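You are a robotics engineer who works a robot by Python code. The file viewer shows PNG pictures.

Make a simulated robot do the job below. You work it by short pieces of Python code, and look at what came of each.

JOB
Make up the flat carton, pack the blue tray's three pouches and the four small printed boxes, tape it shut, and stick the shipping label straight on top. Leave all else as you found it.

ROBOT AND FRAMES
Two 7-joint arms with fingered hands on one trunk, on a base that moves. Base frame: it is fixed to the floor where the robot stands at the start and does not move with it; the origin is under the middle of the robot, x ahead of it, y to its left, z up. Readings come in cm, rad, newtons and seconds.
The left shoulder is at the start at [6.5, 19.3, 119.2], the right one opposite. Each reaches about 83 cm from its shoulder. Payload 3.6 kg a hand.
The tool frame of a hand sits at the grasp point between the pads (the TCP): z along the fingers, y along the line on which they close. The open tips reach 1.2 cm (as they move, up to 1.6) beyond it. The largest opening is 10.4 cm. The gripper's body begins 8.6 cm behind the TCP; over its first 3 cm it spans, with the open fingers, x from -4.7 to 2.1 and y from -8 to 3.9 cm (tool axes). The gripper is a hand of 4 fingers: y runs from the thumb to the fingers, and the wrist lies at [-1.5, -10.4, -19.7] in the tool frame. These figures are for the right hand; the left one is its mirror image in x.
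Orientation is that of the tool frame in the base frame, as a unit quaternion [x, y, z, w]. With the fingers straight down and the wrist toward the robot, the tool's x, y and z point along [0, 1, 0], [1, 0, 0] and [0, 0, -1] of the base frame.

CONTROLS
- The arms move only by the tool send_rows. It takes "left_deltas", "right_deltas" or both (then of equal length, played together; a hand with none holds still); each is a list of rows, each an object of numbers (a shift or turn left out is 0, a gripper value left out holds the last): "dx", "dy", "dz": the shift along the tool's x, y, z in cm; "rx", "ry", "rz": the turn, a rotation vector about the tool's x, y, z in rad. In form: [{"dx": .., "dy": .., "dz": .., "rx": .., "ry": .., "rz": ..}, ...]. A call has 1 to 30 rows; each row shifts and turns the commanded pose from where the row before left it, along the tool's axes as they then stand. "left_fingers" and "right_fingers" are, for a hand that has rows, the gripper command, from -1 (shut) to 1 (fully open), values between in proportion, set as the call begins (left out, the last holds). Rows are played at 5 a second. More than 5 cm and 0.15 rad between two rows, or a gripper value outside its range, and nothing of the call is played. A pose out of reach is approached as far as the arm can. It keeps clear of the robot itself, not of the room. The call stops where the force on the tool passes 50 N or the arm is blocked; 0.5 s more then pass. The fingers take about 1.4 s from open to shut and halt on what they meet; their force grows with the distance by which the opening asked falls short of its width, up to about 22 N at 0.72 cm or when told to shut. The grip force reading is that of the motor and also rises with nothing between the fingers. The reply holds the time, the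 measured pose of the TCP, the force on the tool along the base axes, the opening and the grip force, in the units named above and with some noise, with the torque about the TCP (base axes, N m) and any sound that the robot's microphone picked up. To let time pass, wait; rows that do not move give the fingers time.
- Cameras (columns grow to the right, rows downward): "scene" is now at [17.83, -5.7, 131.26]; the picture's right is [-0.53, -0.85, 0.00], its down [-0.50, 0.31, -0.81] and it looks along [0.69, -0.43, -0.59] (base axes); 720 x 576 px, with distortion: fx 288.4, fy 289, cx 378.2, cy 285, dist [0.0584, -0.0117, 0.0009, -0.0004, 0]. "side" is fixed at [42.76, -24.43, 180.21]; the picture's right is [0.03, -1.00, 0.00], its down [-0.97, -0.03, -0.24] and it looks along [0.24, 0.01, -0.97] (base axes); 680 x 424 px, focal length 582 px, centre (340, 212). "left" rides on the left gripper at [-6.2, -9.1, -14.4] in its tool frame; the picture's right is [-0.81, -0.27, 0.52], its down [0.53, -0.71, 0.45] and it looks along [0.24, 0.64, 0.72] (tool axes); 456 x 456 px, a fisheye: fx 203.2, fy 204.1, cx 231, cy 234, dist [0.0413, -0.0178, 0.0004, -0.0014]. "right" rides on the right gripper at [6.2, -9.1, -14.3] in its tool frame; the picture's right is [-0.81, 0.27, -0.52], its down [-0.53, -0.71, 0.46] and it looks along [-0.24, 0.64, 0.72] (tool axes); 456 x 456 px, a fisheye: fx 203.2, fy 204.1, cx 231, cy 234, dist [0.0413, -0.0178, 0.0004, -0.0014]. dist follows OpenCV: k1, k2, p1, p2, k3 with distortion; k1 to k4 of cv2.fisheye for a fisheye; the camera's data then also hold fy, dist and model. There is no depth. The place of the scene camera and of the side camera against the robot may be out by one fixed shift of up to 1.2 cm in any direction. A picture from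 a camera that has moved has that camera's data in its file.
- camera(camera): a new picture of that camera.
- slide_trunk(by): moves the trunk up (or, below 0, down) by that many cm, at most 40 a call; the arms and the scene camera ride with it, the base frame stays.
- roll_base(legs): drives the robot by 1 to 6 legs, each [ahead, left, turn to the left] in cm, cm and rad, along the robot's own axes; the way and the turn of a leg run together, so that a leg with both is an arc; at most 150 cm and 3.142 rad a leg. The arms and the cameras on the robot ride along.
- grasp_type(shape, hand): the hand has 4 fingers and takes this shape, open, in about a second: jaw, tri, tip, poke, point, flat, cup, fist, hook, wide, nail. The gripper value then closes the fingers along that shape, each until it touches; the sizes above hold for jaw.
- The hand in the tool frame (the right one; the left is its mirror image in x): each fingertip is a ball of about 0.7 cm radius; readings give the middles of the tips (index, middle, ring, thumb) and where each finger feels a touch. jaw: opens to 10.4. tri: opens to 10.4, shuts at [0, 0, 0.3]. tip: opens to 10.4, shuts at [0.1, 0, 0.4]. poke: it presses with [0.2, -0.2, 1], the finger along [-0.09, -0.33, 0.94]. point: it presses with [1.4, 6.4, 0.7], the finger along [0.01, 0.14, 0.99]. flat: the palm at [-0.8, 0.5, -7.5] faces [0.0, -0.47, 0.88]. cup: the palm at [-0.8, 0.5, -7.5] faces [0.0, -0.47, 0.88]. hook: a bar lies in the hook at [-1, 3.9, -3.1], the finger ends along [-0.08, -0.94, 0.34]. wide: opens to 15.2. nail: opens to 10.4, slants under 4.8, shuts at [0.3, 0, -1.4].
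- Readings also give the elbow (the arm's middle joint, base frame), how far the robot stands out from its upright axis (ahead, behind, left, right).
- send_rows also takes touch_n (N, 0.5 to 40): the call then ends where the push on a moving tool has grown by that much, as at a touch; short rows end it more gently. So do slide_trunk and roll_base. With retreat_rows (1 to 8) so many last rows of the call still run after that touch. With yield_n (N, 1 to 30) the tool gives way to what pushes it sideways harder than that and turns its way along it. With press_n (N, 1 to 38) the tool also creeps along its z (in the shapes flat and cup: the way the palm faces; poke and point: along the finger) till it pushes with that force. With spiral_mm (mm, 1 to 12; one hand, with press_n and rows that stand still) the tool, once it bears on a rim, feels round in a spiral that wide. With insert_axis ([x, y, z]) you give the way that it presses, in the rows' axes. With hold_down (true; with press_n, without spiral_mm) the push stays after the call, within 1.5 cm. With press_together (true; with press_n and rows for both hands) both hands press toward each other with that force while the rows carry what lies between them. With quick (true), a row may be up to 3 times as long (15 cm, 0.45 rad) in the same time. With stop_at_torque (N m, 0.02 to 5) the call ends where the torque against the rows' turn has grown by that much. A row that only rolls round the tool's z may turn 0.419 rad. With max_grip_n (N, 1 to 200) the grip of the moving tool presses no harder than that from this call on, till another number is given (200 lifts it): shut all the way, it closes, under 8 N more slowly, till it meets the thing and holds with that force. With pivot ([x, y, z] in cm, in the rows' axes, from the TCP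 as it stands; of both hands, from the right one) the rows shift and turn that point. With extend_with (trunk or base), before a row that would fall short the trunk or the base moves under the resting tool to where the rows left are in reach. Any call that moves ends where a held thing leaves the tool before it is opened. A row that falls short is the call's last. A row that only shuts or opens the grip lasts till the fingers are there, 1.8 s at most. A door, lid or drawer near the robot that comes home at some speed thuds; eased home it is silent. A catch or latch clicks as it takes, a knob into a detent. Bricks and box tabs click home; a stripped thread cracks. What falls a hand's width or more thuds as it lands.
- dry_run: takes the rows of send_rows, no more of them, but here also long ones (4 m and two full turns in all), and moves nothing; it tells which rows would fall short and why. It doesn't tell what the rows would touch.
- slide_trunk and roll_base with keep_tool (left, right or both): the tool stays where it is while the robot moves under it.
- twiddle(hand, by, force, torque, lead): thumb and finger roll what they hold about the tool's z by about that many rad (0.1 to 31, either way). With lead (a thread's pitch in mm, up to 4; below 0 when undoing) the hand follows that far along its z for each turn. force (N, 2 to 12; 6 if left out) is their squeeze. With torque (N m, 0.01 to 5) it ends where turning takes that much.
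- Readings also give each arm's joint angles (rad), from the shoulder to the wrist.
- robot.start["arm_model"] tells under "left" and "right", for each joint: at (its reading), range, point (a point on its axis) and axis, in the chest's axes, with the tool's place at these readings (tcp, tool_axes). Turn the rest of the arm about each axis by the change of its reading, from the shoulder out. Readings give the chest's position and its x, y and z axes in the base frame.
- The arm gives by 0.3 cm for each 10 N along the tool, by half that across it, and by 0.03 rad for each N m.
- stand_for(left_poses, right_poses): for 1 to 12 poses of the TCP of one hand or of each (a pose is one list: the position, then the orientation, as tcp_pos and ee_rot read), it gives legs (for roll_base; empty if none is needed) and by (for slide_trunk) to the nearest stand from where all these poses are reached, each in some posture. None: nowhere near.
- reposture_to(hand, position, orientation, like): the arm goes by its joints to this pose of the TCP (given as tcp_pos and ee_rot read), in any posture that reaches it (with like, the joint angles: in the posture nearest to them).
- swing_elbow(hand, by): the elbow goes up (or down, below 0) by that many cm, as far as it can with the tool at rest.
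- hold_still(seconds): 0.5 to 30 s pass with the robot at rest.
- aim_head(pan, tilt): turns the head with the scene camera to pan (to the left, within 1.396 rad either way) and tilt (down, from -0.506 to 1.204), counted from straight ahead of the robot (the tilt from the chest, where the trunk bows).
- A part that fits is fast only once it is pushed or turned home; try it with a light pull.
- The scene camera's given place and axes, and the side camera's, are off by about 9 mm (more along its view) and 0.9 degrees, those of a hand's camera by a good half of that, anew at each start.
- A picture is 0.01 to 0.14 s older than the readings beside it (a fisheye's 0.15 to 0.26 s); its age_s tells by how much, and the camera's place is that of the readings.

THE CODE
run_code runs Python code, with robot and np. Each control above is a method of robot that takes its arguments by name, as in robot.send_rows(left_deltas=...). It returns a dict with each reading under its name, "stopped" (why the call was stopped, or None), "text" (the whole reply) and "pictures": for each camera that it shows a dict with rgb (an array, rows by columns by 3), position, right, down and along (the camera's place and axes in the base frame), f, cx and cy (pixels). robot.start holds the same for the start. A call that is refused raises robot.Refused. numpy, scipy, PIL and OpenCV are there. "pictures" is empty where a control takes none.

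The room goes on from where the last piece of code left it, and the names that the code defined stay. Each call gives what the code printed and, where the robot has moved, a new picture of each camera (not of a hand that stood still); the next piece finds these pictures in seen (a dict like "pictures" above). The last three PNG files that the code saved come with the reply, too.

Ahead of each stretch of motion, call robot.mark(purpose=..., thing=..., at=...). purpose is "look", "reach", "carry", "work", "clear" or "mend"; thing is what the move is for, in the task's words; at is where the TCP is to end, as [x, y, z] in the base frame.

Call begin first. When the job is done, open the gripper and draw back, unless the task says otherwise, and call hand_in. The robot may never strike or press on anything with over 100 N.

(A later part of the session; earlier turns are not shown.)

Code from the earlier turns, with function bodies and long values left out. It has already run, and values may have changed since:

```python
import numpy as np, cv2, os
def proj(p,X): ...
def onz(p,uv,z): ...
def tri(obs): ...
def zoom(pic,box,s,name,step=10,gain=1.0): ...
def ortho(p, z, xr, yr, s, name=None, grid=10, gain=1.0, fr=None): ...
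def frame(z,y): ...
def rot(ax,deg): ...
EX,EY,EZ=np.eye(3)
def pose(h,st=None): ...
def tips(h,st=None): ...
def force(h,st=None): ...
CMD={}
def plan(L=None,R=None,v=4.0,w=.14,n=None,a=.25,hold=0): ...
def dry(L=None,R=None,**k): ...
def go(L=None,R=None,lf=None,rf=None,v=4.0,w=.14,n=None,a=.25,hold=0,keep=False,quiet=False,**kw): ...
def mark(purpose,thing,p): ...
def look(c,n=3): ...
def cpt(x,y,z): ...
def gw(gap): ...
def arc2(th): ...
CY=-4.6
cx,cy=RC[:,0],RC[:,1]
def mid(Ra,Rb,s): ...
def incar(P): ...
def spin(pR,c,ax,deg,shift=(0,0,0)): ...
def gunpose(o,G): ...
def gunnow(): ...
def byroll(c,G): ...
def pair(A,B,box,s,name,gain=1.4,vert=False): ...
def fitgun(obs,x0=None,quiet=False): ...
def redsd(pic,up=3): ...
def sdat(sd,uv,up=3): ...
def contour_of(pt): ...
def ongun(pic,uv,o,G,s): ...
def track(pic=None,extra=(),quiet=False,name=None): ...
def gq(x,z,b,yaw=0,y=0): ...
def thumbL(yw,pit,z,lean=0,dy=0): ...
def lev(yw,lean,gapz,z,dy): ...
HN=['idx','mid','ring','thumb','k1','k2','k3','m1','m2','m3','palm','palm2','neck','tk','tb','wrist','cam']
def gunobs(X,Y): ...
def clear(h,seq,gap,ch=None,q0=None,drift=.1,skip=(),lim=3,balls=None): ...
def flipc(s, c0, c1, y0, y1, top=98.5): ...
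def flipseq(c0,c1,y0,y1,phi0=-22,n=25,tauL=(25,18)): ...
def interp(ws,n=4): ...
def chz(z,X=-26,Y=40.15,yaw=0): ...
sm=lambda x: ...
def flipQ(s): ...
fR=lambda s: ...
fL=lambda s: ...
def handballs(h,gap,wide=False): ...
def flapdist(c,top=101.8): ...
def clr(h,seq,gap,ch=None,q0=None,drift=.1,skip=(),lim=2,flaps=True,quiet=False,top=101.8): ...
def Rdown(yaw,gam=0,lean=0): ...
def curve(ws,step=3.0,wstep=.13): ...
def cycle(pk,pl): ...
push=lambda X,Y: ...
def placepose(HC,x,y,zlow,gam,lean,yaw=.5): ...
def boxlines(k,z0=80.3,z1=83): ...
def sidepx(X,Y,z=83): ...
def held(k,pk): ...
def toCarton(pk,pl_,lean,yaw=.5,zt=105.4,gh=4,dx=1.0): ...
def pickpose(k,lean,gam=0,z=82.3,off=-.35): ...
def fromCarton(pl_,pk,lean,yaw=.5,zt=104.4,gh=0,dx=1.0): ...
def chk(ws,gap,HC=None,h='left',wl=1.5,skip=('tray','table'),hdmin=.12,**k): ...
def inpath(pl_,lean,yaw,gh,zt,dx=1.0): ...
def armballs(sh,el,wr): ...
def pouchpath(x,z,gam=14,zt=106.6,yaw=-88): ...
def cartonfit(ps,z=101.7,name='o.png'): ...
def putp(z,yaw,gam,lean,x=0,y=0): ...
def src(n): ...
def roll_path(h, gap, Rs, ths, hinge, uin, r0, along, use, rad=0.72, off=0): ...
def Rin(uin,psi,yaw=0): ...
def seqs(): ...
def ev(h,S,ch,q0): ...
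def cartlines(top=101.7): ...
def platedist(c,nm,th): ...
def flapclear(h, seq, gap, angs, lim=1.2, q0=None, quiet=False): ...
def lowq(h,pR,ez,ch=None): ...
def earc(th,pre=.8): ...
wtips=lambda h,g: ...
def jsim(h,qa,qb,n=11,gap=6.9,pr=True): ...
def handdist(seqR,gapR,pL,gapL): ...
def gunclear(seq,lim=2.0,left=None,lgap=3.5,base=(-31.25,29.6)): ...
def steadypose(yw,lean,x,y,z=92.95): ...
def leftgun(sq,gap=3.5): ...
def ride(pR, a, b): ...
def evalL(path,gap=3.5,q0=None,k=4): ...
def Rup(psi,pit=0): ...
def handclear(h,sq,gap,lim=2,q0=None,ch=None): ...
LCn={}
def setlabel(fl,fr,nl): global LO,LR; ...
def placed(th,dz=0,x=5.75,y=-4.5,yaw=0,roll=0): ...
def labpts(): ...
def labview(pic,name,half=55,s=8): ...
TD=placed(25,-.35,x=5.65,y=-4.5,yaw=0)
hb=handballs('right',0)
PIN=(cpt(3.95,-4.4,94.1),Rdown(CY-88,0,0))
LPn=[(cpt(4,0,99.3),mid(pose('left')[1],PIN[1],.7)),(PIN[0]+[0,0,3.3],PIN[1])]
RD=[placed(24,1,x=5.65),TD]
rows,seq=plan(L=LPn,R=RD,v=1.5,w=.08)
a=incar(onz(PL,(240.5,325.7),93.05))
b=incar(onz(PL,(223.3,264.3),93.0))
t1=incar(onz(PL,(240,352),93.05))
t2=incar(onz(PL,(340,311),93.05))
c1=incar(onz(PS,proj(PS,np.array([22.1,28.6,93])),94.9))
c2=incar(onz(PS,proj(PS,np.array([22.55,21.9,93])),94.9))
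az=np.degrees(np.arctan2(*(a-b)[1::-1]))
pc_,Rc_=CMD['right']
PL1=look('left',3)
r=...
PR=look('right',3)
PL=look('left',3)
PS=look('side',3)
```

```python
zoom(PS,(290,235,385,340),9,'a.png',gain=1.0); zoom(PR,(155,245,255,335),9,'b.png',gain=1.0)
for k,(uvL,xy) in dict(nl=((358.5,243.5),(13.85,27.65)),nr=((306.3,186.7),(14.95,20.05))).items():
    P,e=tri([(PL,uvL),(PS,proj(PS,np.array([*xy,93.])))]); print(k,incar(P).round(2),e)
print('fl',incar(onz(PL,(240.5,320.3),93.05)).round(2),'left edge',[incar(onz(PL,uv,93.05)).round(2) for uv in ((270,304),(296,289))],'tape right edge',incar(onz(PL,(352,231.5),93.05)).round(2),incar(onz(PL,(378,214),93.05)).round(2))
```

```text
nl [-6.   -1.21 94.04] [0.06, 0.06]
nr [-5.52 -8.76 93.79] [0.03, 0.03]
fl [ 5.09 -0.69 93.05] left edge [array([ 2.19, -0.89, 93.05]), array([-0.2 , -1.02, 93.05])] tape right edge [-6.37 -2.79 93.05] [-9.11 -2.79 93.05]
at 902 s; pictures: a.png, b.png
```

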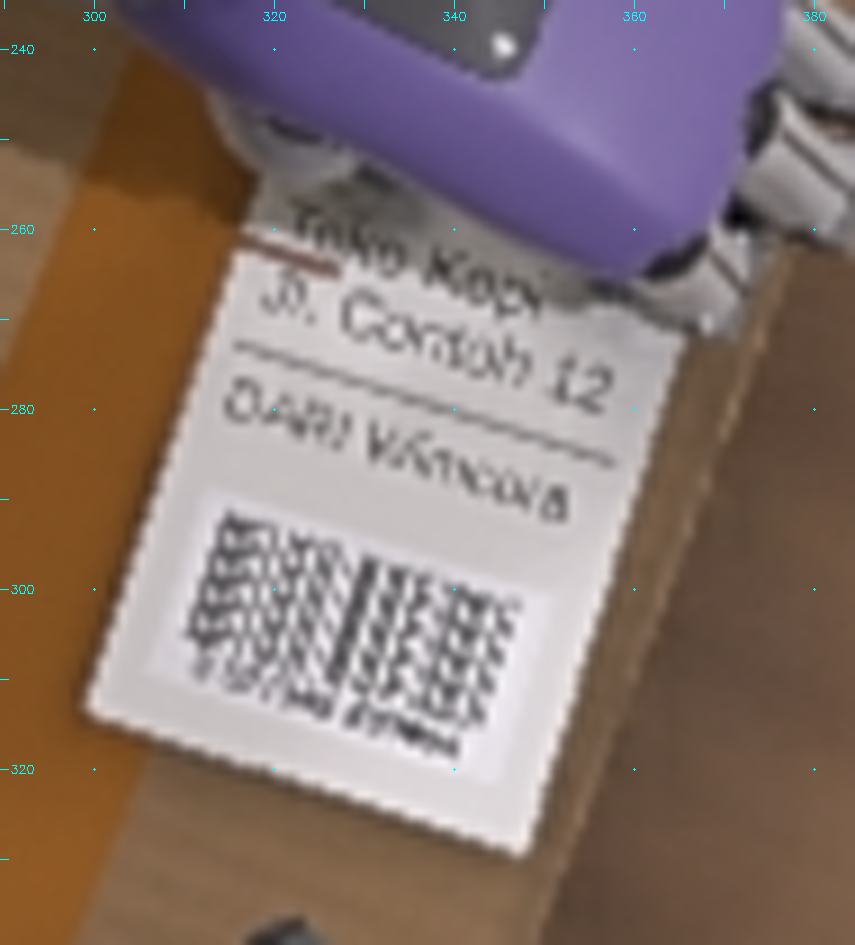

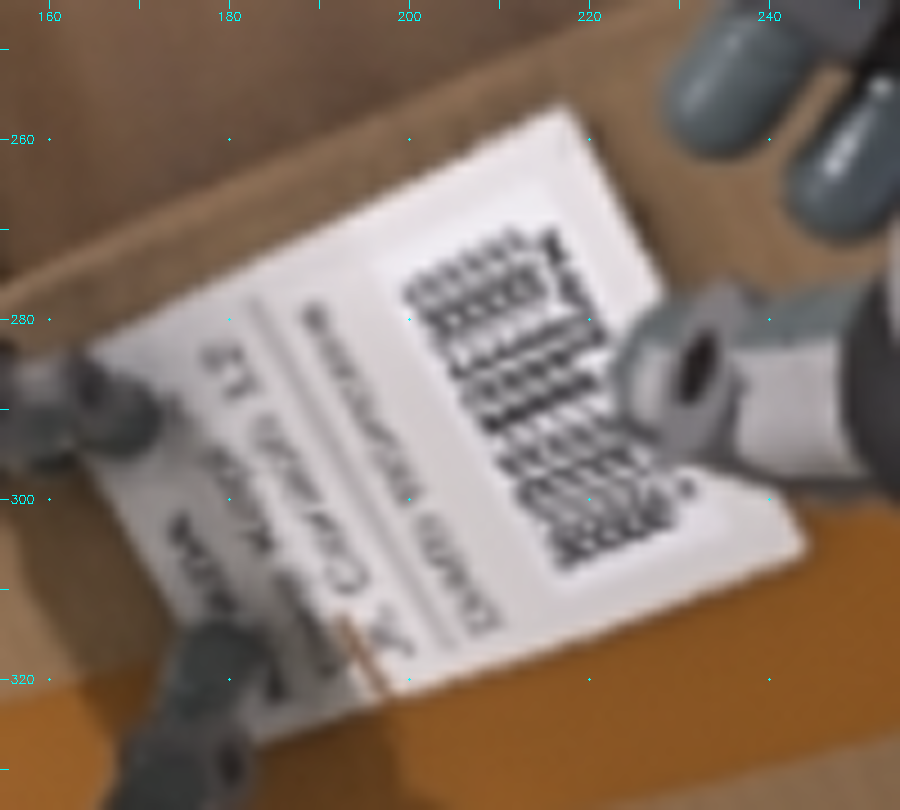

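```python
def labmeas(name='a.png',z=93.0):
    global PS,PL
    PS=look('side',4); PL=look('left',3); ortho(PS,z,(8,34),(16,40),34,name,grid=2,gain=1.05)
w=spin(CMD['left'],cpt(4.2,-4.5,93),EZ,-3.4,np.zeros(3))
mark('work','shipping label',w[0])
r=go(L=[w],v=.3,w=.015,hold=1,keep=True)
labmeas(); zoom(PL,(190,170,380,340),5,'b.png',gain=1.1)
```

```text
t 902.8 stopped: None
  > left_touch: [[-0.94, 2.37, 1.16], -, -, [-0.62, -2.57, 1.15]]
  > left joints allow a turn about the tool's z of: [0.873, -3.491]
  > stops so far: 2
left p [24.62 25.03 94.18] z [ 0.01 -0.01 -1.  ] y [ 0.06 -1.    0.01] F [-0.66  0.24  6.7 ] M [-0.03  0.03  0.05] gap 3.31 grip 0.2
    q [ 1.42  0.43 -1.16  1.26  1.59 -1.16 -0.88] elbow [  2.28  53.06 113.73]
    err left [ 0.33 -0.12  0.53] 0.5 rows 6
at 903 s; pictures: scene, left, side, a.png, b.png
```

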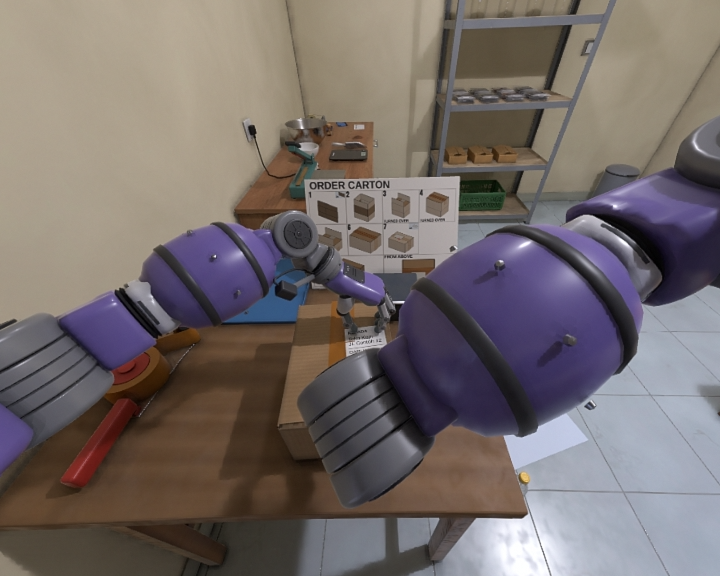

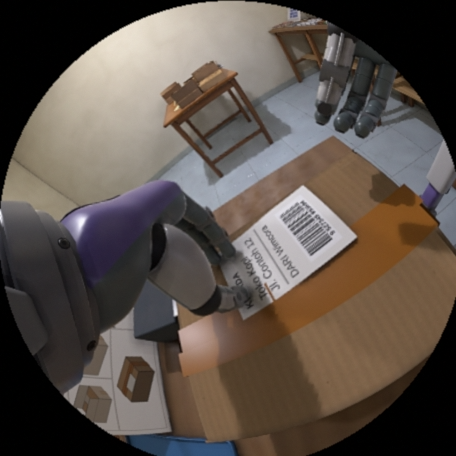

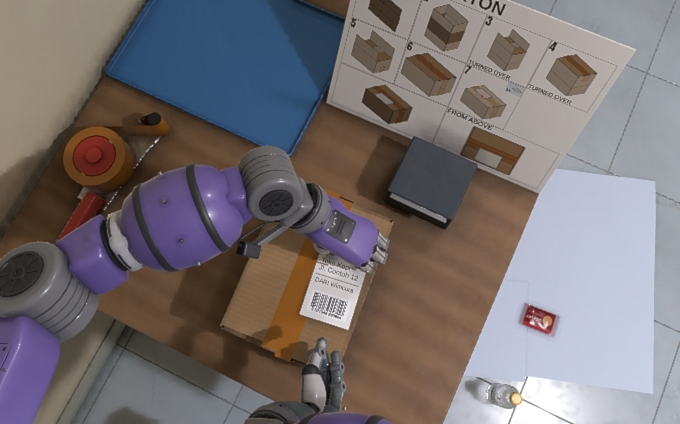

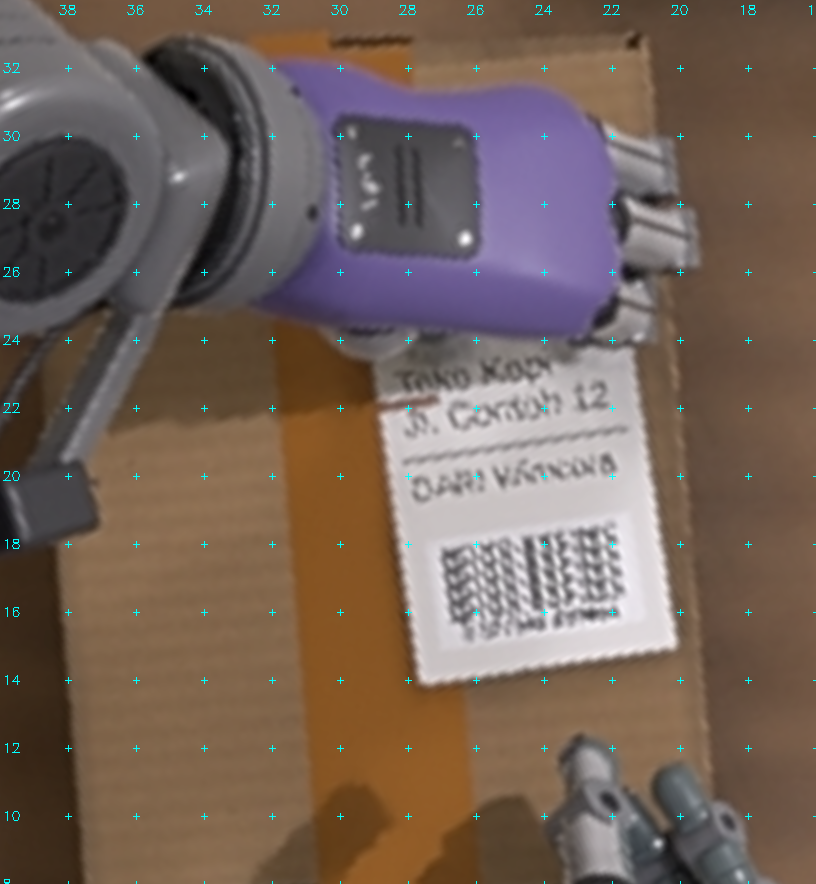

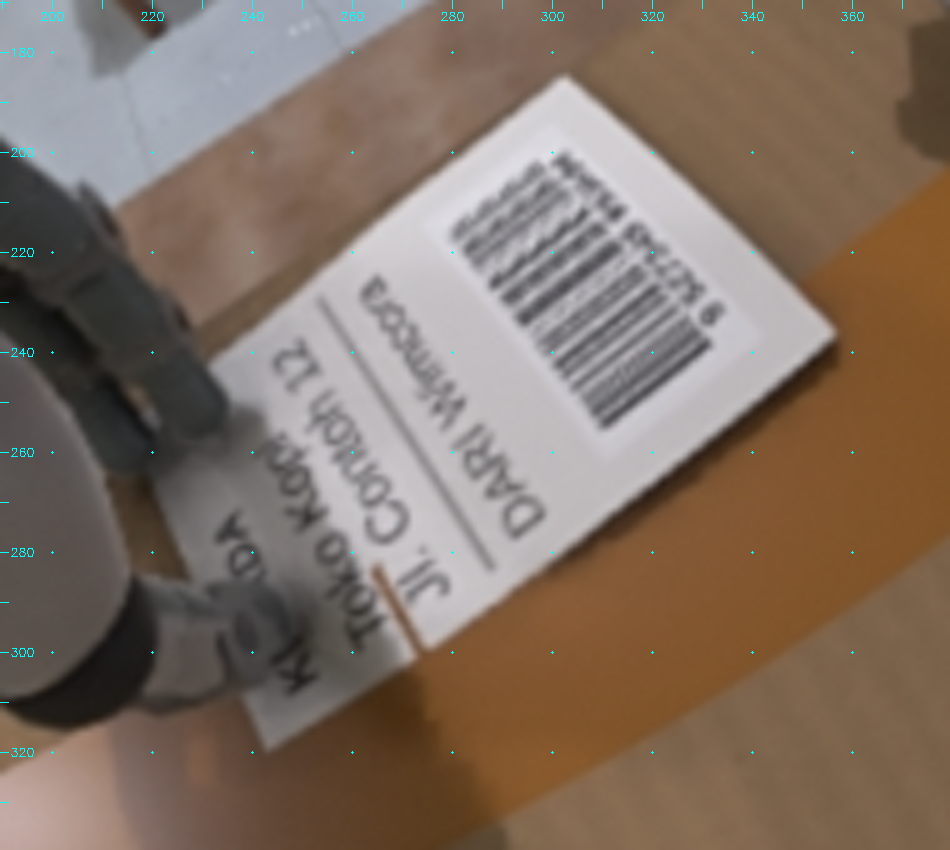

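```python
pR,RR_=pose('right'); CMD.pop('right',None)
def brace(R,y=-5.5,z=89.8,gap=.5,push=0):
    t=wtips('right',gap)@R.T; k=np.argmax(t@cx); nrm=rot(EZ,2.9)@EX
    return cpt(-12.72,0,z)+rot(EZ,2.9)@np.array([0,y,0])-t[k]-nrm*(.72-push),R
for R_ in (RR_,rot(EZ,12)@RR_,rot(EZ,20)@rot(cx,20)@RR_):
    w=brace(R_); path=[(cpt(-15.5,-7.5,98.5),mid(RR_,R_,.6)),(w[0]-cx*1.8+[0,0,1],R_),w]
    rows,seq=plan(R=path,v=2); x=handclear('right',seq['right'],.5,lim=1)
    E=(cpt(-5.9,-5,94.1),Rdown(CY-88,0,0)); print('   ',handdist([w],.5,E,3.5), min(round(float(np.linalg.norm(E[0]+E[1]@b[:3]-c)-b[3]-r_),1) for b in handballs('left',3.5) for _,c,r_ in armballs(*x[-1][1:4])))
handclear('left',interp([pose('left'),E],5),3.5,lim=-1)
```

```text
right n 13 err 0.00 m 0.08 j4 min|q6| 1.57 q [ 1.75  0.13 -2.21  2.19  0.73 -1.57 -1.47] el [  6.   2. 120.] {('carton', 'idx'): (0.5, 12), ('carton', 'thumb'): (0.1, 12)}
    (7.0, 'thumb', 'idx', 0) 10.4
right n 13 err 0.01 m 0.03 j4 min|q6| 1.48 q [ 1.78  0.2  -2.28  2.26  0.6  -1.48 -1.63] el [  6.  -0. 121.] {('carton', 'idx'): (0.1, 12), ('carton', 'thumb'): (0.1, 12)}
    (7.0, 'thumb', 'idx', 0) 12.5
right n 14 err 5.21 m 0.03 j4 min|q6| 1.07 q [ 1.77  0.54 -2.22  2.35  0.41 -1.07 -1.81] el [  3. -10. 121.] {('carton', 'idx'): (0.1, 13), ('carton', 'thumb'): (0.1, 13)}
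    (6.7, 'thumb', 'idx', 0) 16.2
left n 5 err 0.00 m 0.72 j4 min|q6| 1.07 q [ 1.32  0.62 -1.22  1.8   1.39 -1.07 -0.44] el [ -2.  58. 112.] {}
at 903 s; pictures: none, as the robot has not moved
```

```python
opts=[]
for psi,pit,rl in ((10,12,-20),(5,18,-25),(0,10,-15),(12,5,-20),(0,20,-30)):
    R_=rot(EZ,psi)@rot(EY,pit)@rot(EX,rl)@frame(EX,-EZ)
    w=brace(R_); path=[(cpt(-12.5,-7.5,99.3),mid(RR_,R_,.6)),(cpt(-15.6,-6.5,96),mid(RR_,R_,.95)),(w[0]-cx*1.5+[0,0,1],R_),w]
    rows,seq=plan(R=path,v=2); print((psi,pit,rl),end=' '); x=handclear('right',seq['right'],.5,lim=1.2); opts.append(path)
```

```text
(10, 12, -20) right n 14 err 0.00 m 0.10 j6 min|q6| 1.59 q [ 1.63  0.03 -2.33  2.14  0.44 -1.77 -1.08] el [  5.   5. 116.] {('carton', 'idx'): (0.3, 13), ('carton', 'mid'): (0.5, 13), ('carton', 'thumb'): (0.1, 13)}
(5, 18, -25) right n 13 err 0.00 m 0.13 j6 min|q6| 1.59 q [ 1.66 -0.01 -2.26  2.1   0.66 -1.76 -1.13] el [  5.   6. 117.] {('carton', 'idx'): (0.5, 12), ('carton', 'mid'): (0.7, 12), ('carton', 'thumb'): (0.1, 12)}
(0, 10, -15) right n 17 err 0.00 m 0.04 j6 min|q6| 1.59 q [ 1.59 -0.01 -2.28  2.07  0.51 -1.83 -0.92] el [  5.   6. 115.] {('carton', 'idx'): (0.4, 16), ('carton', 'mid'): (0.4, 16), ('carton', 'ring'): (0.7, 16), ('carton', 'thumb'): (0.1, 16)}
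(12, 5, -20) right n 14 err 0.05 m 0.03 j6 min|q6| 1.59 q [ 1.61 -0.03 -2.36  2.14  0.36 -1.87 -1.05] el [  5.   7. 116.] {('carton', 'idx'): (0.1, 13), ('carton', 'mid'): (0.4, 13), ('carton', 'ring'): (1.0, 13), ('carton', 'thumb'): (0.2, 13)}
(0, 20, -30) right n 13 err 0.00 m 0.11 j6 min|q6| 1.60 q [ 1.66 -0.06 -2.23  2.03  0.8  -1.79 -1.15] el [  5.   8. 117.] {('carton', 'idx'): (0.6, 12), ('carton', 'mid'): (0.8, 12), ('carton', 'thumb'): (0.1, 12)}
at 903 s; pictures: none, as the robot has not moved
```

```python
path=opts[1]
if dry(R=path,v=2):
    mark('reach','carton',path[-1][0])
    r=go(R=path,rf=gw(.5),v=1.6,w=.08,hold=2,keep=True); print(incar(tips('right')).round(2))
labmeas()
```

```text
13 rows: every row is in reach
t 906.9 stopped: None
  > left_mean force: [0.09, -0.5, 6.47]
  > left_touch: [[-0.96, 2.39, 1.22], -, -, [-0.57, -2.65, 1.23]]
  > right_mean force: [-4.2, 1.54, 1.72]
  > right_touch: [-, -, -, [0.3, -1.22, 1.23]]
  > right joints allow a turn about the tool's z of: [5.236, -0.873]
  > stops so far: 2
right p [ 5.82 22.16 89.1 ] z [ 0.95  0.08 -0.31] y [-0.24 -0.44 -0.86] F [-4.68 -0.84  1.4 ] M [ 0.02 -0.04  0.05] gap 0.44 grip 0.1
    q [ 1.65 -0.01 -2.26  2.1   0.66 -1.77 -1.13] elbow [  5.15   6.11 116.72]
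    err right [-0.27 -0.01  0.11] 0.2 rows 19
[[-14.25  -6.9   88.43]
 [-14.53  -5.27  87.66]
 [-15.13  -3.83  87.19]
 [-13.93  -5.52  89.75]]
at 908 s; pictures: scene, right, side, a.png
```

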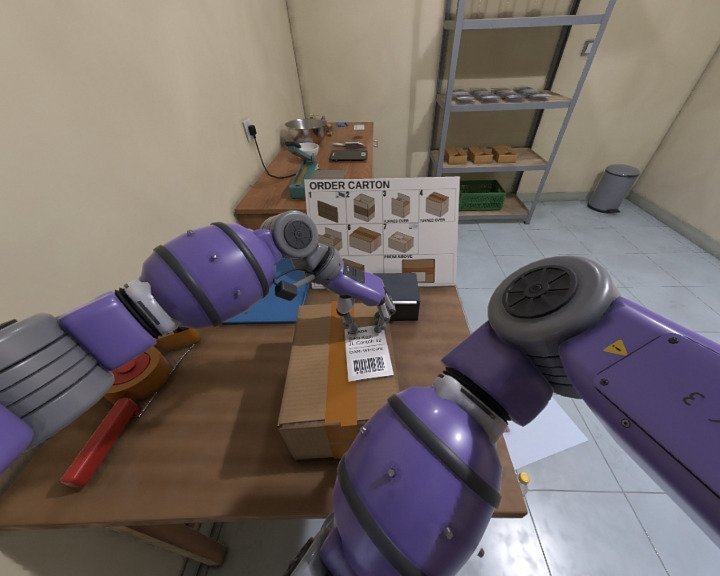

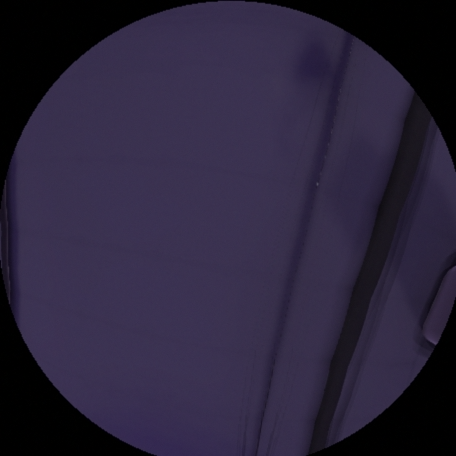

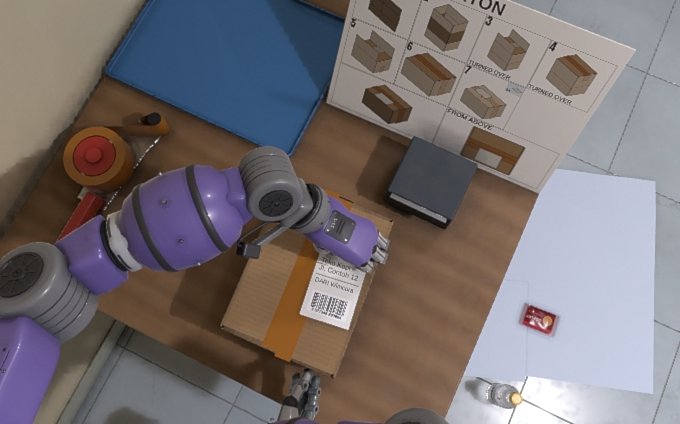

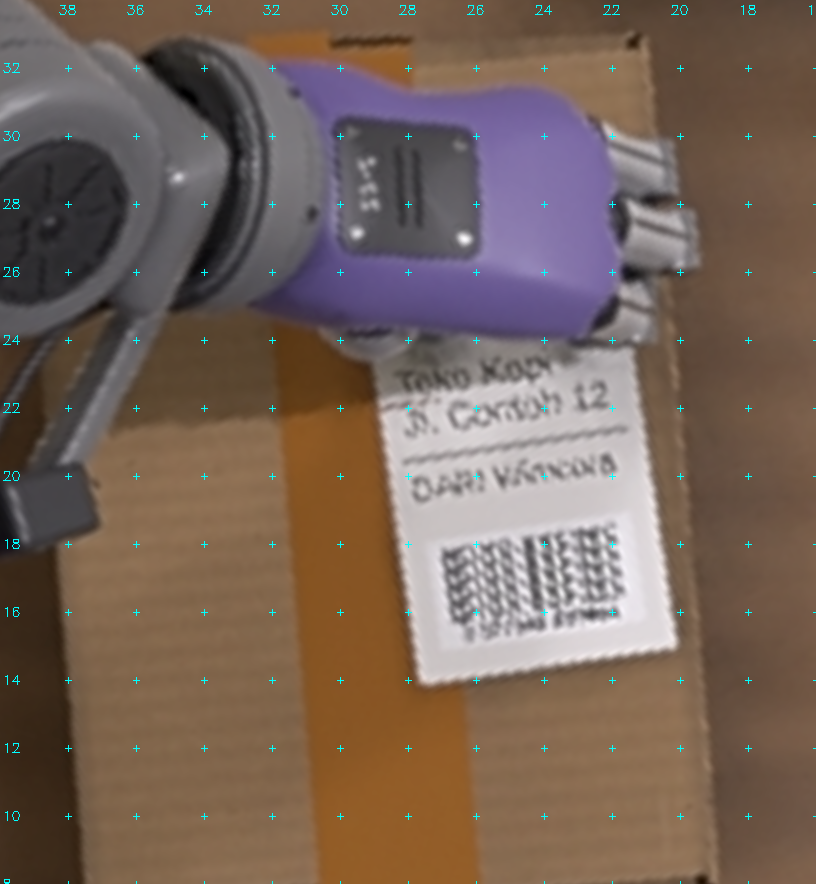

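```python
dl=rot(EZ,CY+3.3)@EX; pc_,Rc_=CMD['left']; L0=(pc_.copy(),Rc_.copy())
mark('work','shipping label',pc_-dl*10.2)
r=go(L=[(pc_-dl*4.8,Rc_)],v=.55,keep=True); print(incar(tips('left')).round(2),force('right'))
labmeas(); zoom(PL,(170,170,380,370),4.6,'b.png',gain=1.1)
```

```text
t 910.1 stopped: None
  > left_touch: [[-0.94, 2.42, 1.22], -, -, [-0.18, -2.81, 1.22]]
  > right_touch: [-, -, -, [0.29, -1.43, 1.24]]
  > left joints allow a turn about the tool's z of: [2.269, -3.491]
  > stops so far: 2
left p [19.89 24.47 94.23] z [ 0.02 -0.01 -1.  ] y [ 0.06 -1.    0.01] F [2.67 0.9  7.9 ] M [ 0.04 -0.   -0.03] gap 3.35 grip 0.3
    q [ 1.38  0.54 -1.2   1.53  1.53 -1.11 -0.71] elbow [  0.3   55.74 113.2 ]
    err left [ 0.35 -0.02  0.58] 1.1 rows 11
[[-0.87 -7.1  93.84]
 [ 0.77 -7.19 93.88]
 [ 2.47 -7.35 94.32]
 [-0.04 -2.37 93.93]] [-7.   -0.59  0.2 ]
at 910 s; pictures: scene, left, side, a.png, b.png
```

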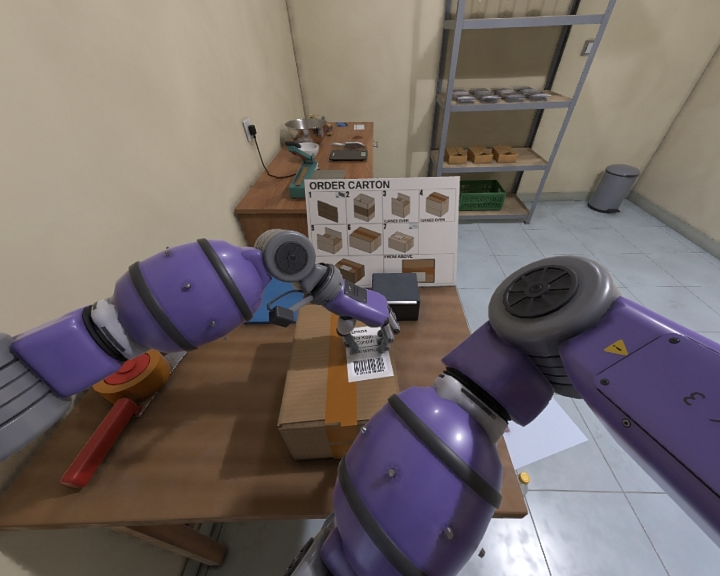

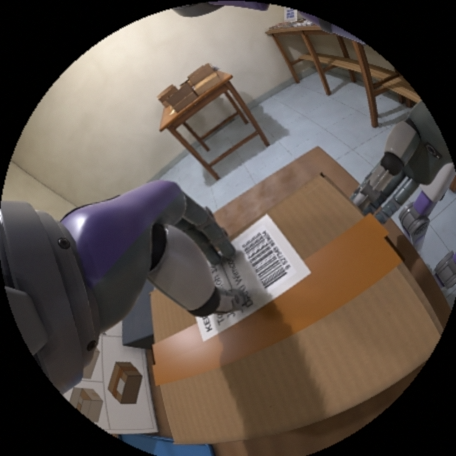

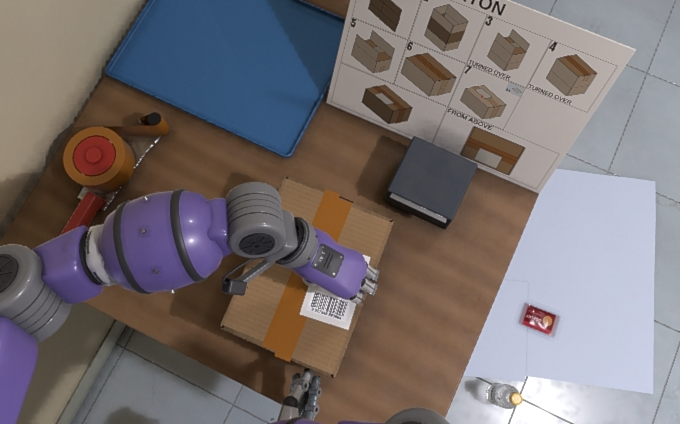

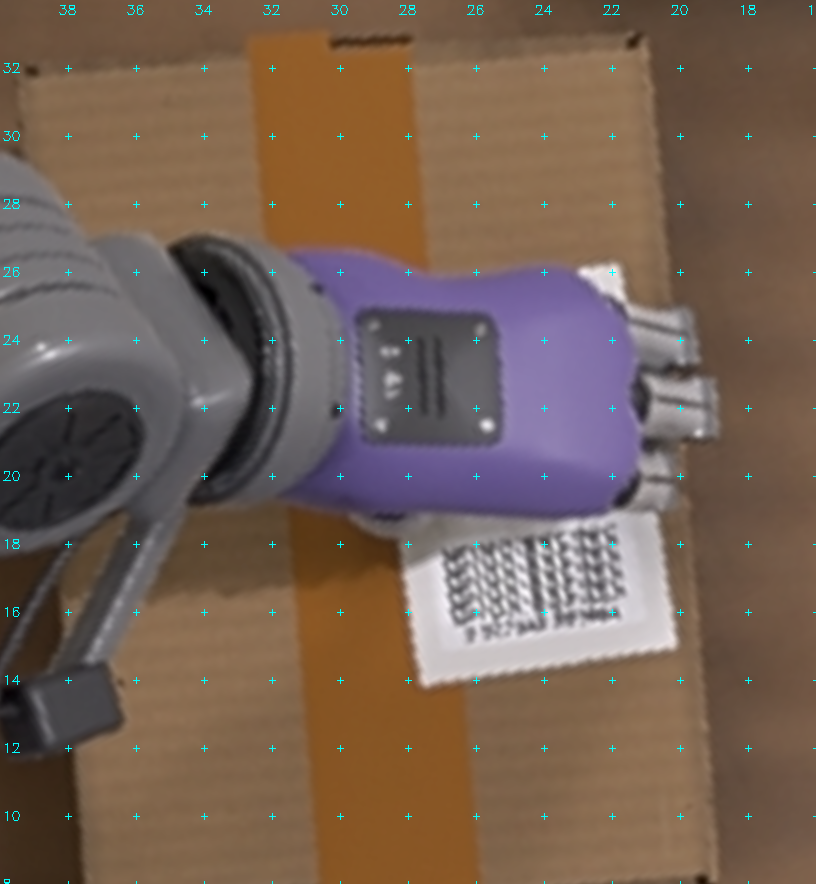

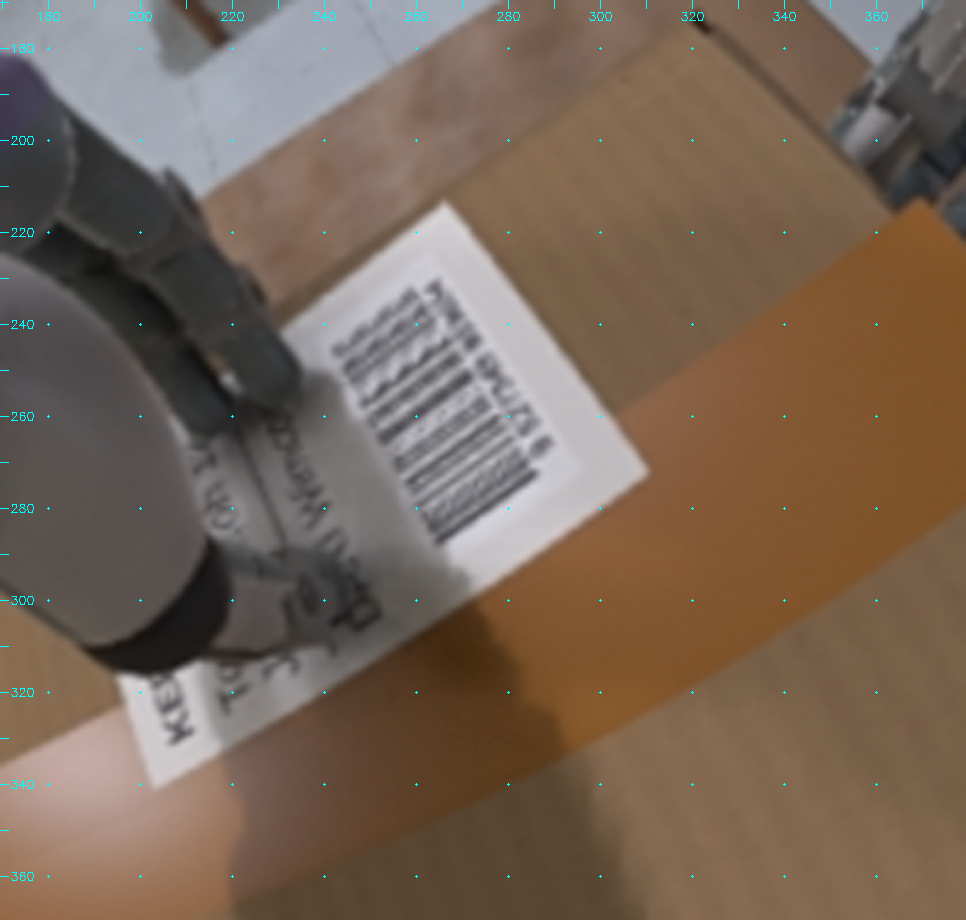

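```python
r=go(L=[(L0[0]-dl*10.2,L0[1])],v=.55,hold=1,keep=True); print(incar(tips('left')).round(2),force('right'))
if not r['stopped']:
    up=(cpt(-2.5,-4.6,96.2),L0[1])
    r=go(L=[(L0[0]-dl*10.2+[0,0,1.6],L0[1]),up],lf=gw(3.9),v=1.0,keep=True)
labmeas(); zoom(PL,(150,190,370,390),4.5,'b.png',gain=1.1); PC=look('scene',3); zoom(PC,(320,300,420,400),9,'c.png',gain=1.1)
```

```text
t 913.4 stopped: stopped in row 13 (left hand): the held thing left the tool; the commanded pose is now the measured one
  > left_touch: [-, -, -, [-0.51, -2.9, 1.19]]
  > right_touch: [-, -, -, [0.32, -1.46, 1.26]]
  > left joints allow a turn about the tool's z of: [2.618, -0.873]
  > stops so far: 2
  > stopped in row 13 (left hand): the held thing left the tool; the commanded pose is now the measured one
left p [14.81 23.86 94.32] z [ 0.02 -0.   -1.  ] y [ 0.05 -1.    0.  ] F [1.04 0.37 1.7 ] M [ 0.03 -0.01 -0.02] gap 3.4 grip 0.0
    q [ 1.33  0.61 -1.22  1.77  1.43 -1.08 -0.53] elbow [ -1.11  58.04 112.62]
    err left [0.62 0.11 0.67] 0.9 rows 13
[[-5.98 -7.43 93.91]
 [-4.32 -7.44 93.96]
 [-2.65 -7.56 94.39]
 [-5.38 -2.38 94.03]] [-2.35  0.79 -0.6 ]
at 914 s; pictures: scene, right, left, side, a.png, b.png, c.png
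```

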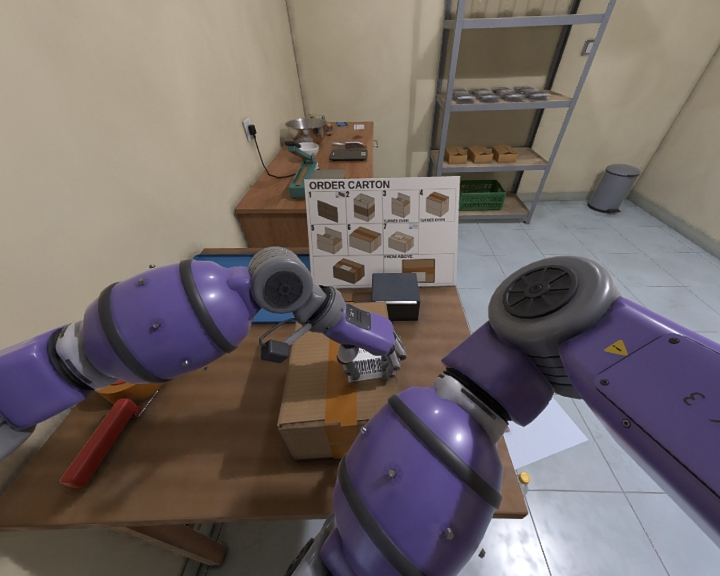

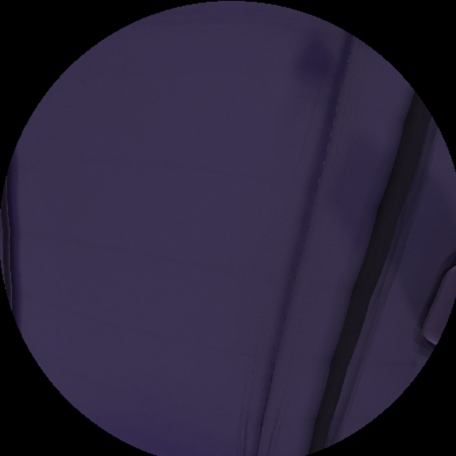

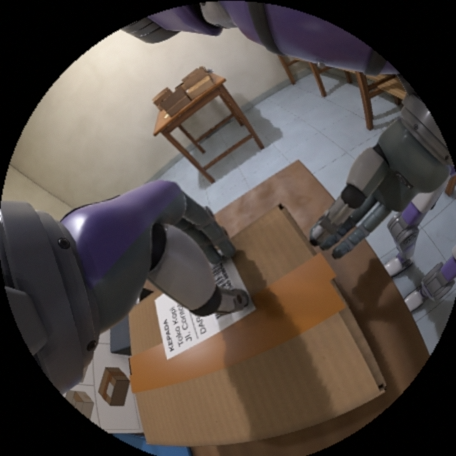

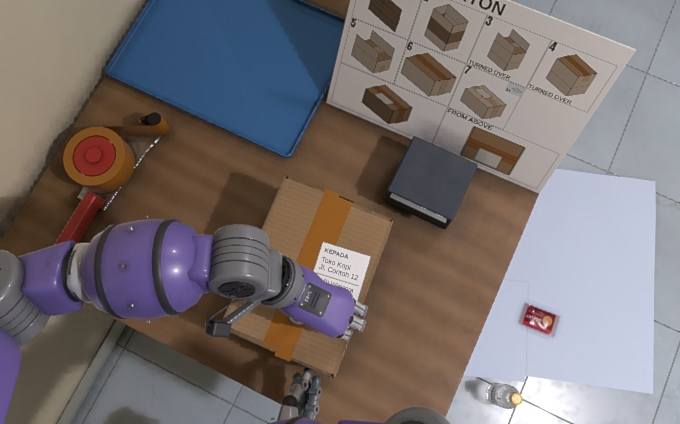

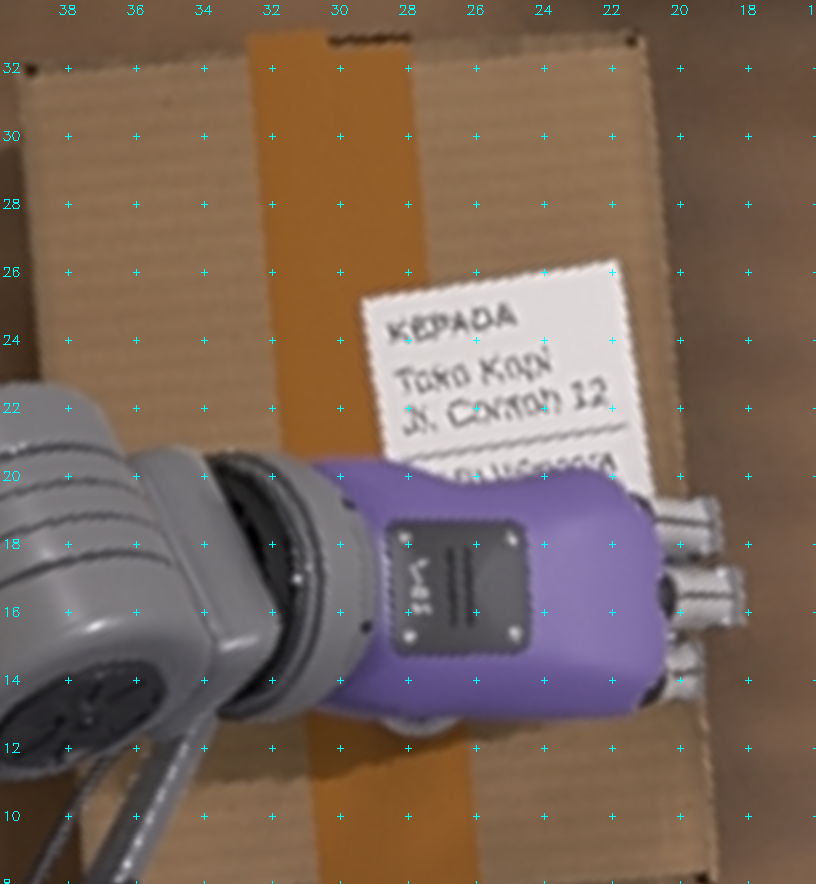

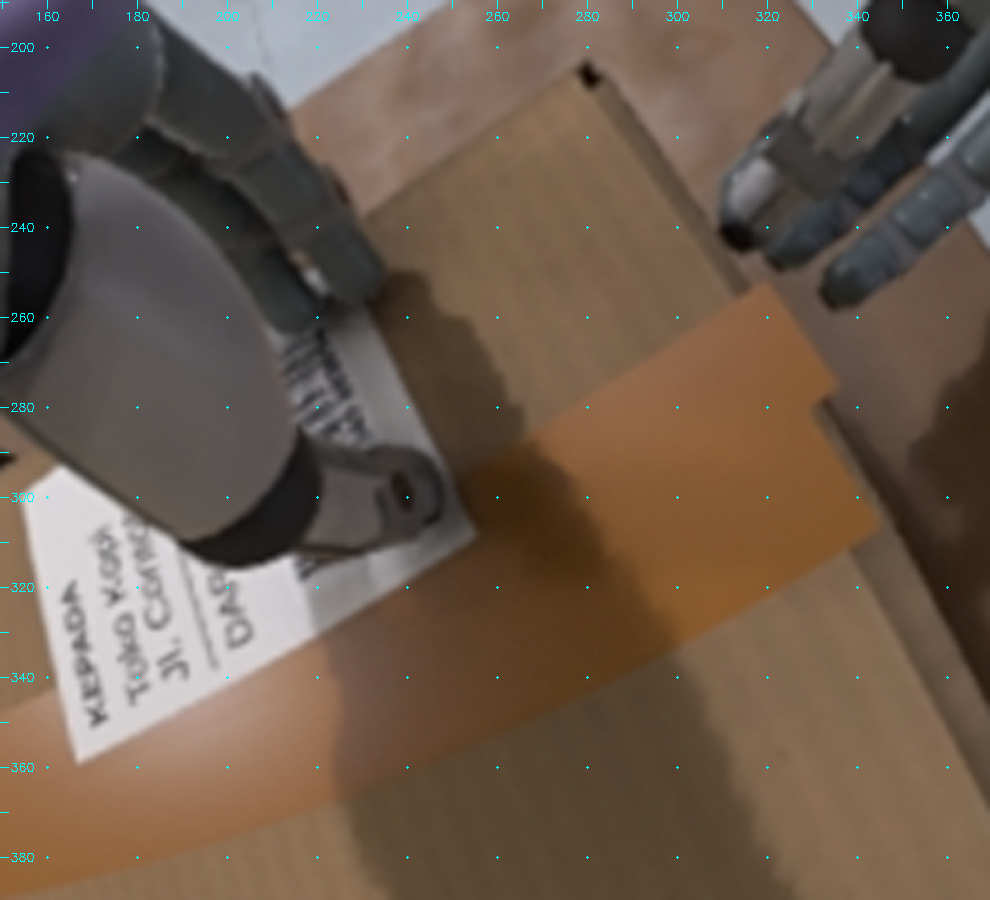

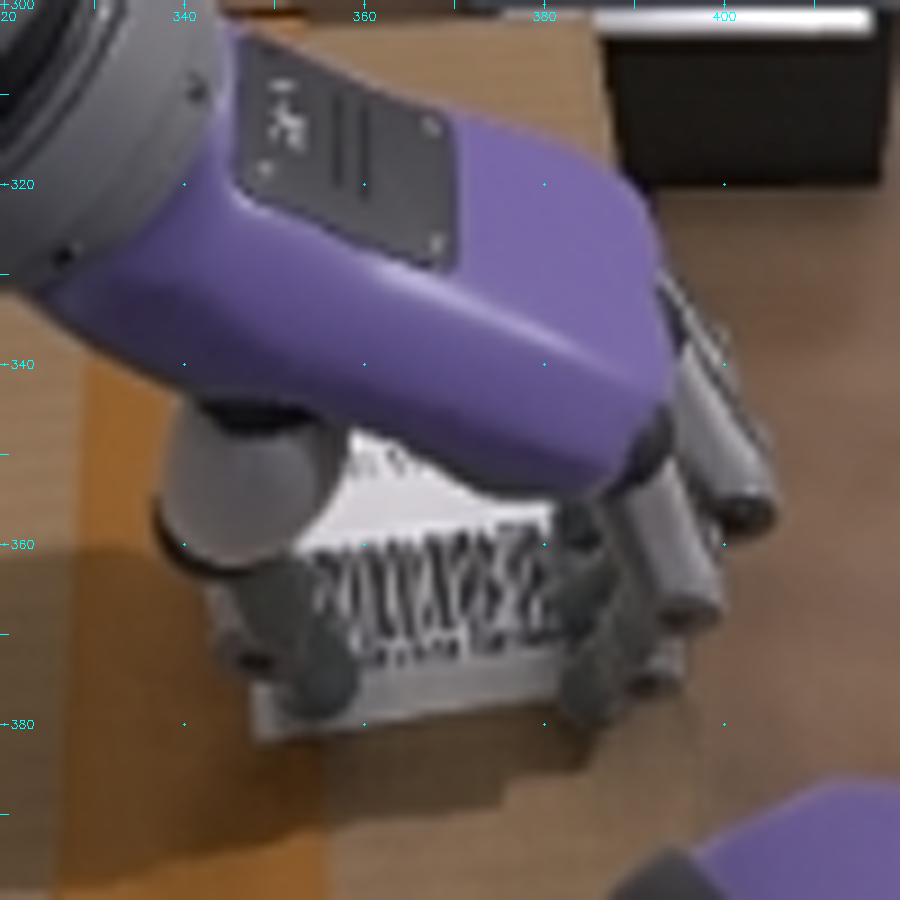

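```python
CMD.clear(); pl0,Rl0=pose('left'); pR,RR_=pose('right')
Rs_=Rdown(CY-87,0,0); S0=cpt(-4.7,-4.95,94.2); S1_=S0+dl*9.6
Rr=rot(EZ,22)@rot(EY,22)@rot(EX,-15)@frame(EX,-EZ)
RB=[(pR-cx*1.6-cy*1,RR_),(np.array([4,13,90]),mid(RR_,Rr,.5)),(np.array([9,4,93]),Rr)]
rows,seq=plan(R=RB,v=2); handclear('right',seq['right'][1:],.5,lim=1.5)
print(incar(wtips('left',.9)@Rs_.T+S0).round(1).tolist(),incar(wtips('left',.9)@Rs_.T+S1_).round(1).tolist())
LA=[(pl0+[0,0,.9],Rl0),(S0+[0,0,.9],Rs_)]
if dry(L=LA,R=RB,v=2):
    r=go(L=LA,R=RB,lf=gw(.9),v=2,keep=True)
    if not r['stopped']:
        mark('work','shipping label',S1_)
        r=go(L=[(S0+[0,0,-.5],Rs_)],v=.5,hold=1,keep=True); print(incar(tips('left')).round(2))
```

```text
right n 13 err 2.88 m 0.03 j3 min|q6| 1.13 q [ 2.01  1.   -2.54  2.48  0.2  -1.13 -1.71] el [ -6. -22. 126.] {}
[[-5.2, -6.1, 93.8], [-3.5, -6.0, 93.8], [-1.9, -6.1, 94.2], [-4.8, -3.7, 93.9]] [[4.3, -5.6, 93.8], [6.0, -5.5, 93.8], [7.7, -5.5, 94.2], [4.8, -3.1, 93.9]]
14 rows: right hand would fall short: row 10 (row 10: joint 4 at its end (1 is at the shoulder); short by 1.0 cm and 0.017 rad; another posture of the arm reaches the last pose; with extend_with the robot looks for a place from which the rows are in reach)
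left fingertips at the last pose, as now bent (base frame): [[48.2, -23.9, 94.6], [49.8, -24.4, 94.6], [51.3, -24.8, 95.0], [50.1, -19.1, 94.7]]
right fingertips at the last pose, as now bent (base frame): [[35.4, -37.8, 92.2], [35.3, -36.2, 91.7], [34.8, -34.6, 91.5], [36.1, -36.7, 94.0]]
at 914 s; pictures: scene, side
```

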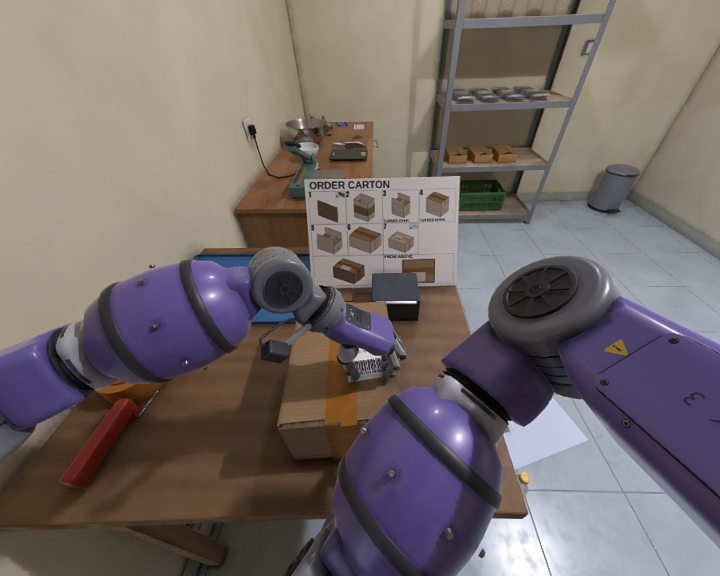

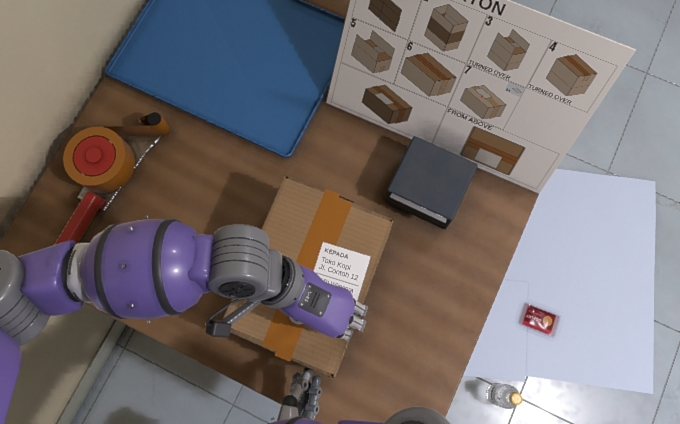

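```python
opts=[]
for mz,my,end,psi,pit,rl in ((87,13.5,(16,8,89),10,18,-20),(86.5,14,(17,9,88),20,15,-10),(87.5,14,(18,9,90),15,25,-20),(86.5,14,(15,8,87),0,15,-20)):
    Rr=rot(EZ,psi)@rot(EY,pit)@rot(EX,rl)@frame(EX,-EZ)
    RB=[(pR-cx*1.3-cy*1.2+[0,0,-.5],RR_),(np.array([5.2,my,mz]),mid(RR_,Rr,.15)),(np.array([10,11,mz+.5]),mid(RR_,Rr,.5)),(np.array(end,float),Rr)]
    rows,seq=plan(R=RB,v=2); handclear('right',seq['right'][1:],.5,lim=1.5); opts.append(RB)
```

```text
right n 15 err 0.01 m 0.03 j3 min|q6| 1.24 q [ 1.94  0.48 -2.54  2.17  0.35 -1.24 -1.28] el [  4.  -9. 125.] {}
right n 15 err 0.01 m 0.03 j3 min|q6| 1.00 q [ 1.91  0.62 -2.54  2.14  0.1  -1.   -1.29] el [  2. -13. 124.] {}
right n 16 err 0.01 m 0.03 j3 min|q6| 1.04 q [ 2.07  0.47 -2.54  2.13  0.55 -1.04 -1.47] el [  4.  -9. 129.] {}
right n 14 err 0.01 m 0.07 j3 min|q6| 1.40 q [ 1.83  0.38 -2.49  2.1   0.4  -1.4  -1.1 ] el [  5.  -6. 122.] {}
at 914 s; pictures: none, as the robot has not moved
```

```python
RB=opts[3]
if dry(L=LA,R=RB,v=2):
    mark('clear','carton',RB[-1][0])
    r=go(L=LA,R=RB,lf=gw(.9),v=2,keep=True)
    if not r['stopped']:
        mark('work','shipping label',S1_)
        r=go(L=[(S0+[0,0,-.45],Rs_)],v=.5,hold=1,keep=True); print(incar(tips('left')).round(2))
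        if not r['stopped'] and 3<force('left')[2]<11:
            r=go(L=[(S1_+[0,0,-.45],Rs_)],v=.7,keep=True); print(incar(tips('left')).round(2))
labmeas(); zoom(PL,(170,170,390,370),4.5,'b.png',gain=1.1)
```

```text
15 rows: every row is in reach
t 917.0 stopped: None
  > left joints allow a turn about the tool's z of: [2.793, -2.967]
  > right joints allow a turn about the tool's z of: [1.745, -1.047]
  > stops so far: 2
left p [15.49 23.79 94.89] z [ 0. -0. -1.] y [ 0.13 -0.99  0.  ] F [ 0.32  0.26 -0.4 ] M [-0.01 -0.    0.01] gap 1.08 grip 0.2
    q [ 1.34  0.62 -1.21  1.78  1.41 -1.08 -0.44] elbow [ -0.95  58.33 112.7 ]
right p [14.89  7.92 87.01] z [ 0.96 -0.   -0.26] y [-0.25 -0.34 -0.91] F [-0.29 -0.57  0.4 ] M [0.01 0.   0.  ] gap 0.61 grip 0.2
    q [ 1.61  0.58 -2.21  2.1   0.29 -1.5  -1.38] elbow [  1.37 -10.98 116.63]
    err left [ 0.03 -0.1  -0.21] 0.3 rows 15
    err right [-0.11 -0.08  0.01] 0.4 rows 15
t 918.5 stopped: None
  > left_touch: [[-0.99, 0.72, 1.01], -, -, [-0.43, -0.82, 1.04]]
  > left joints allow a turn about the tool's z of: [2.618, -1.92]
  > stops so far: 2
left p [15.43 23.99 94.08] z [ 0. -0. -1.] y [ 0.13 -0.99  0.  ] F [-0.34  0.5   6.8 ] M [-0.03  0.05 -0.02] gap 0.98 grip 0.1
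    q [ 1.33  0.62 -1.21  1.77  1.4  -1.07 -0.45] elbow [ -1.24  57.94 112.37]
    err left [-0.03  0.1   0.33] 0.2 rows 5
[[-5.25 -5.5  93.9 ]
 [-3.6  -5.8  93.8 ]
 [-1.99 -5.95 94.07]
 [-4.77 -4.28 93.99]]
t 922.6 stopped: None
  > left_touch: [[-1.0, 1.16, 1.17], -, -, [-0.52, -1.46, 1.12]]
  > left joints allow a turn about the tool's z of: [0.873, -3.316]
  > stops so far: 2
left p [24.66 25.01 94.2 ] z [-0.   -0.01 -1.  ] y [ 0.13 -0.99  0.  ] F [-4.94 -2.17 12.5 ] M [0.13 0.13 0.1 ] gap 0.97 grip 0.1
    q [ 1.41  0.44 -1.15  1.29  1.55 -1.15 -0.78] elbow [  2.16  53.1  113.33]
    err left [-0.3  -0.19  0.45] 0.4 rows 17
[[ 4.02 -5.79 93.82]
 [ 5.77 -5.63 93.76]
 [ 7.3  -5.66 94.17]
 [ 4.45 -3.46 93.88]]
at 923 s; pictures: scene, right, left, side, a.png, b.png
```

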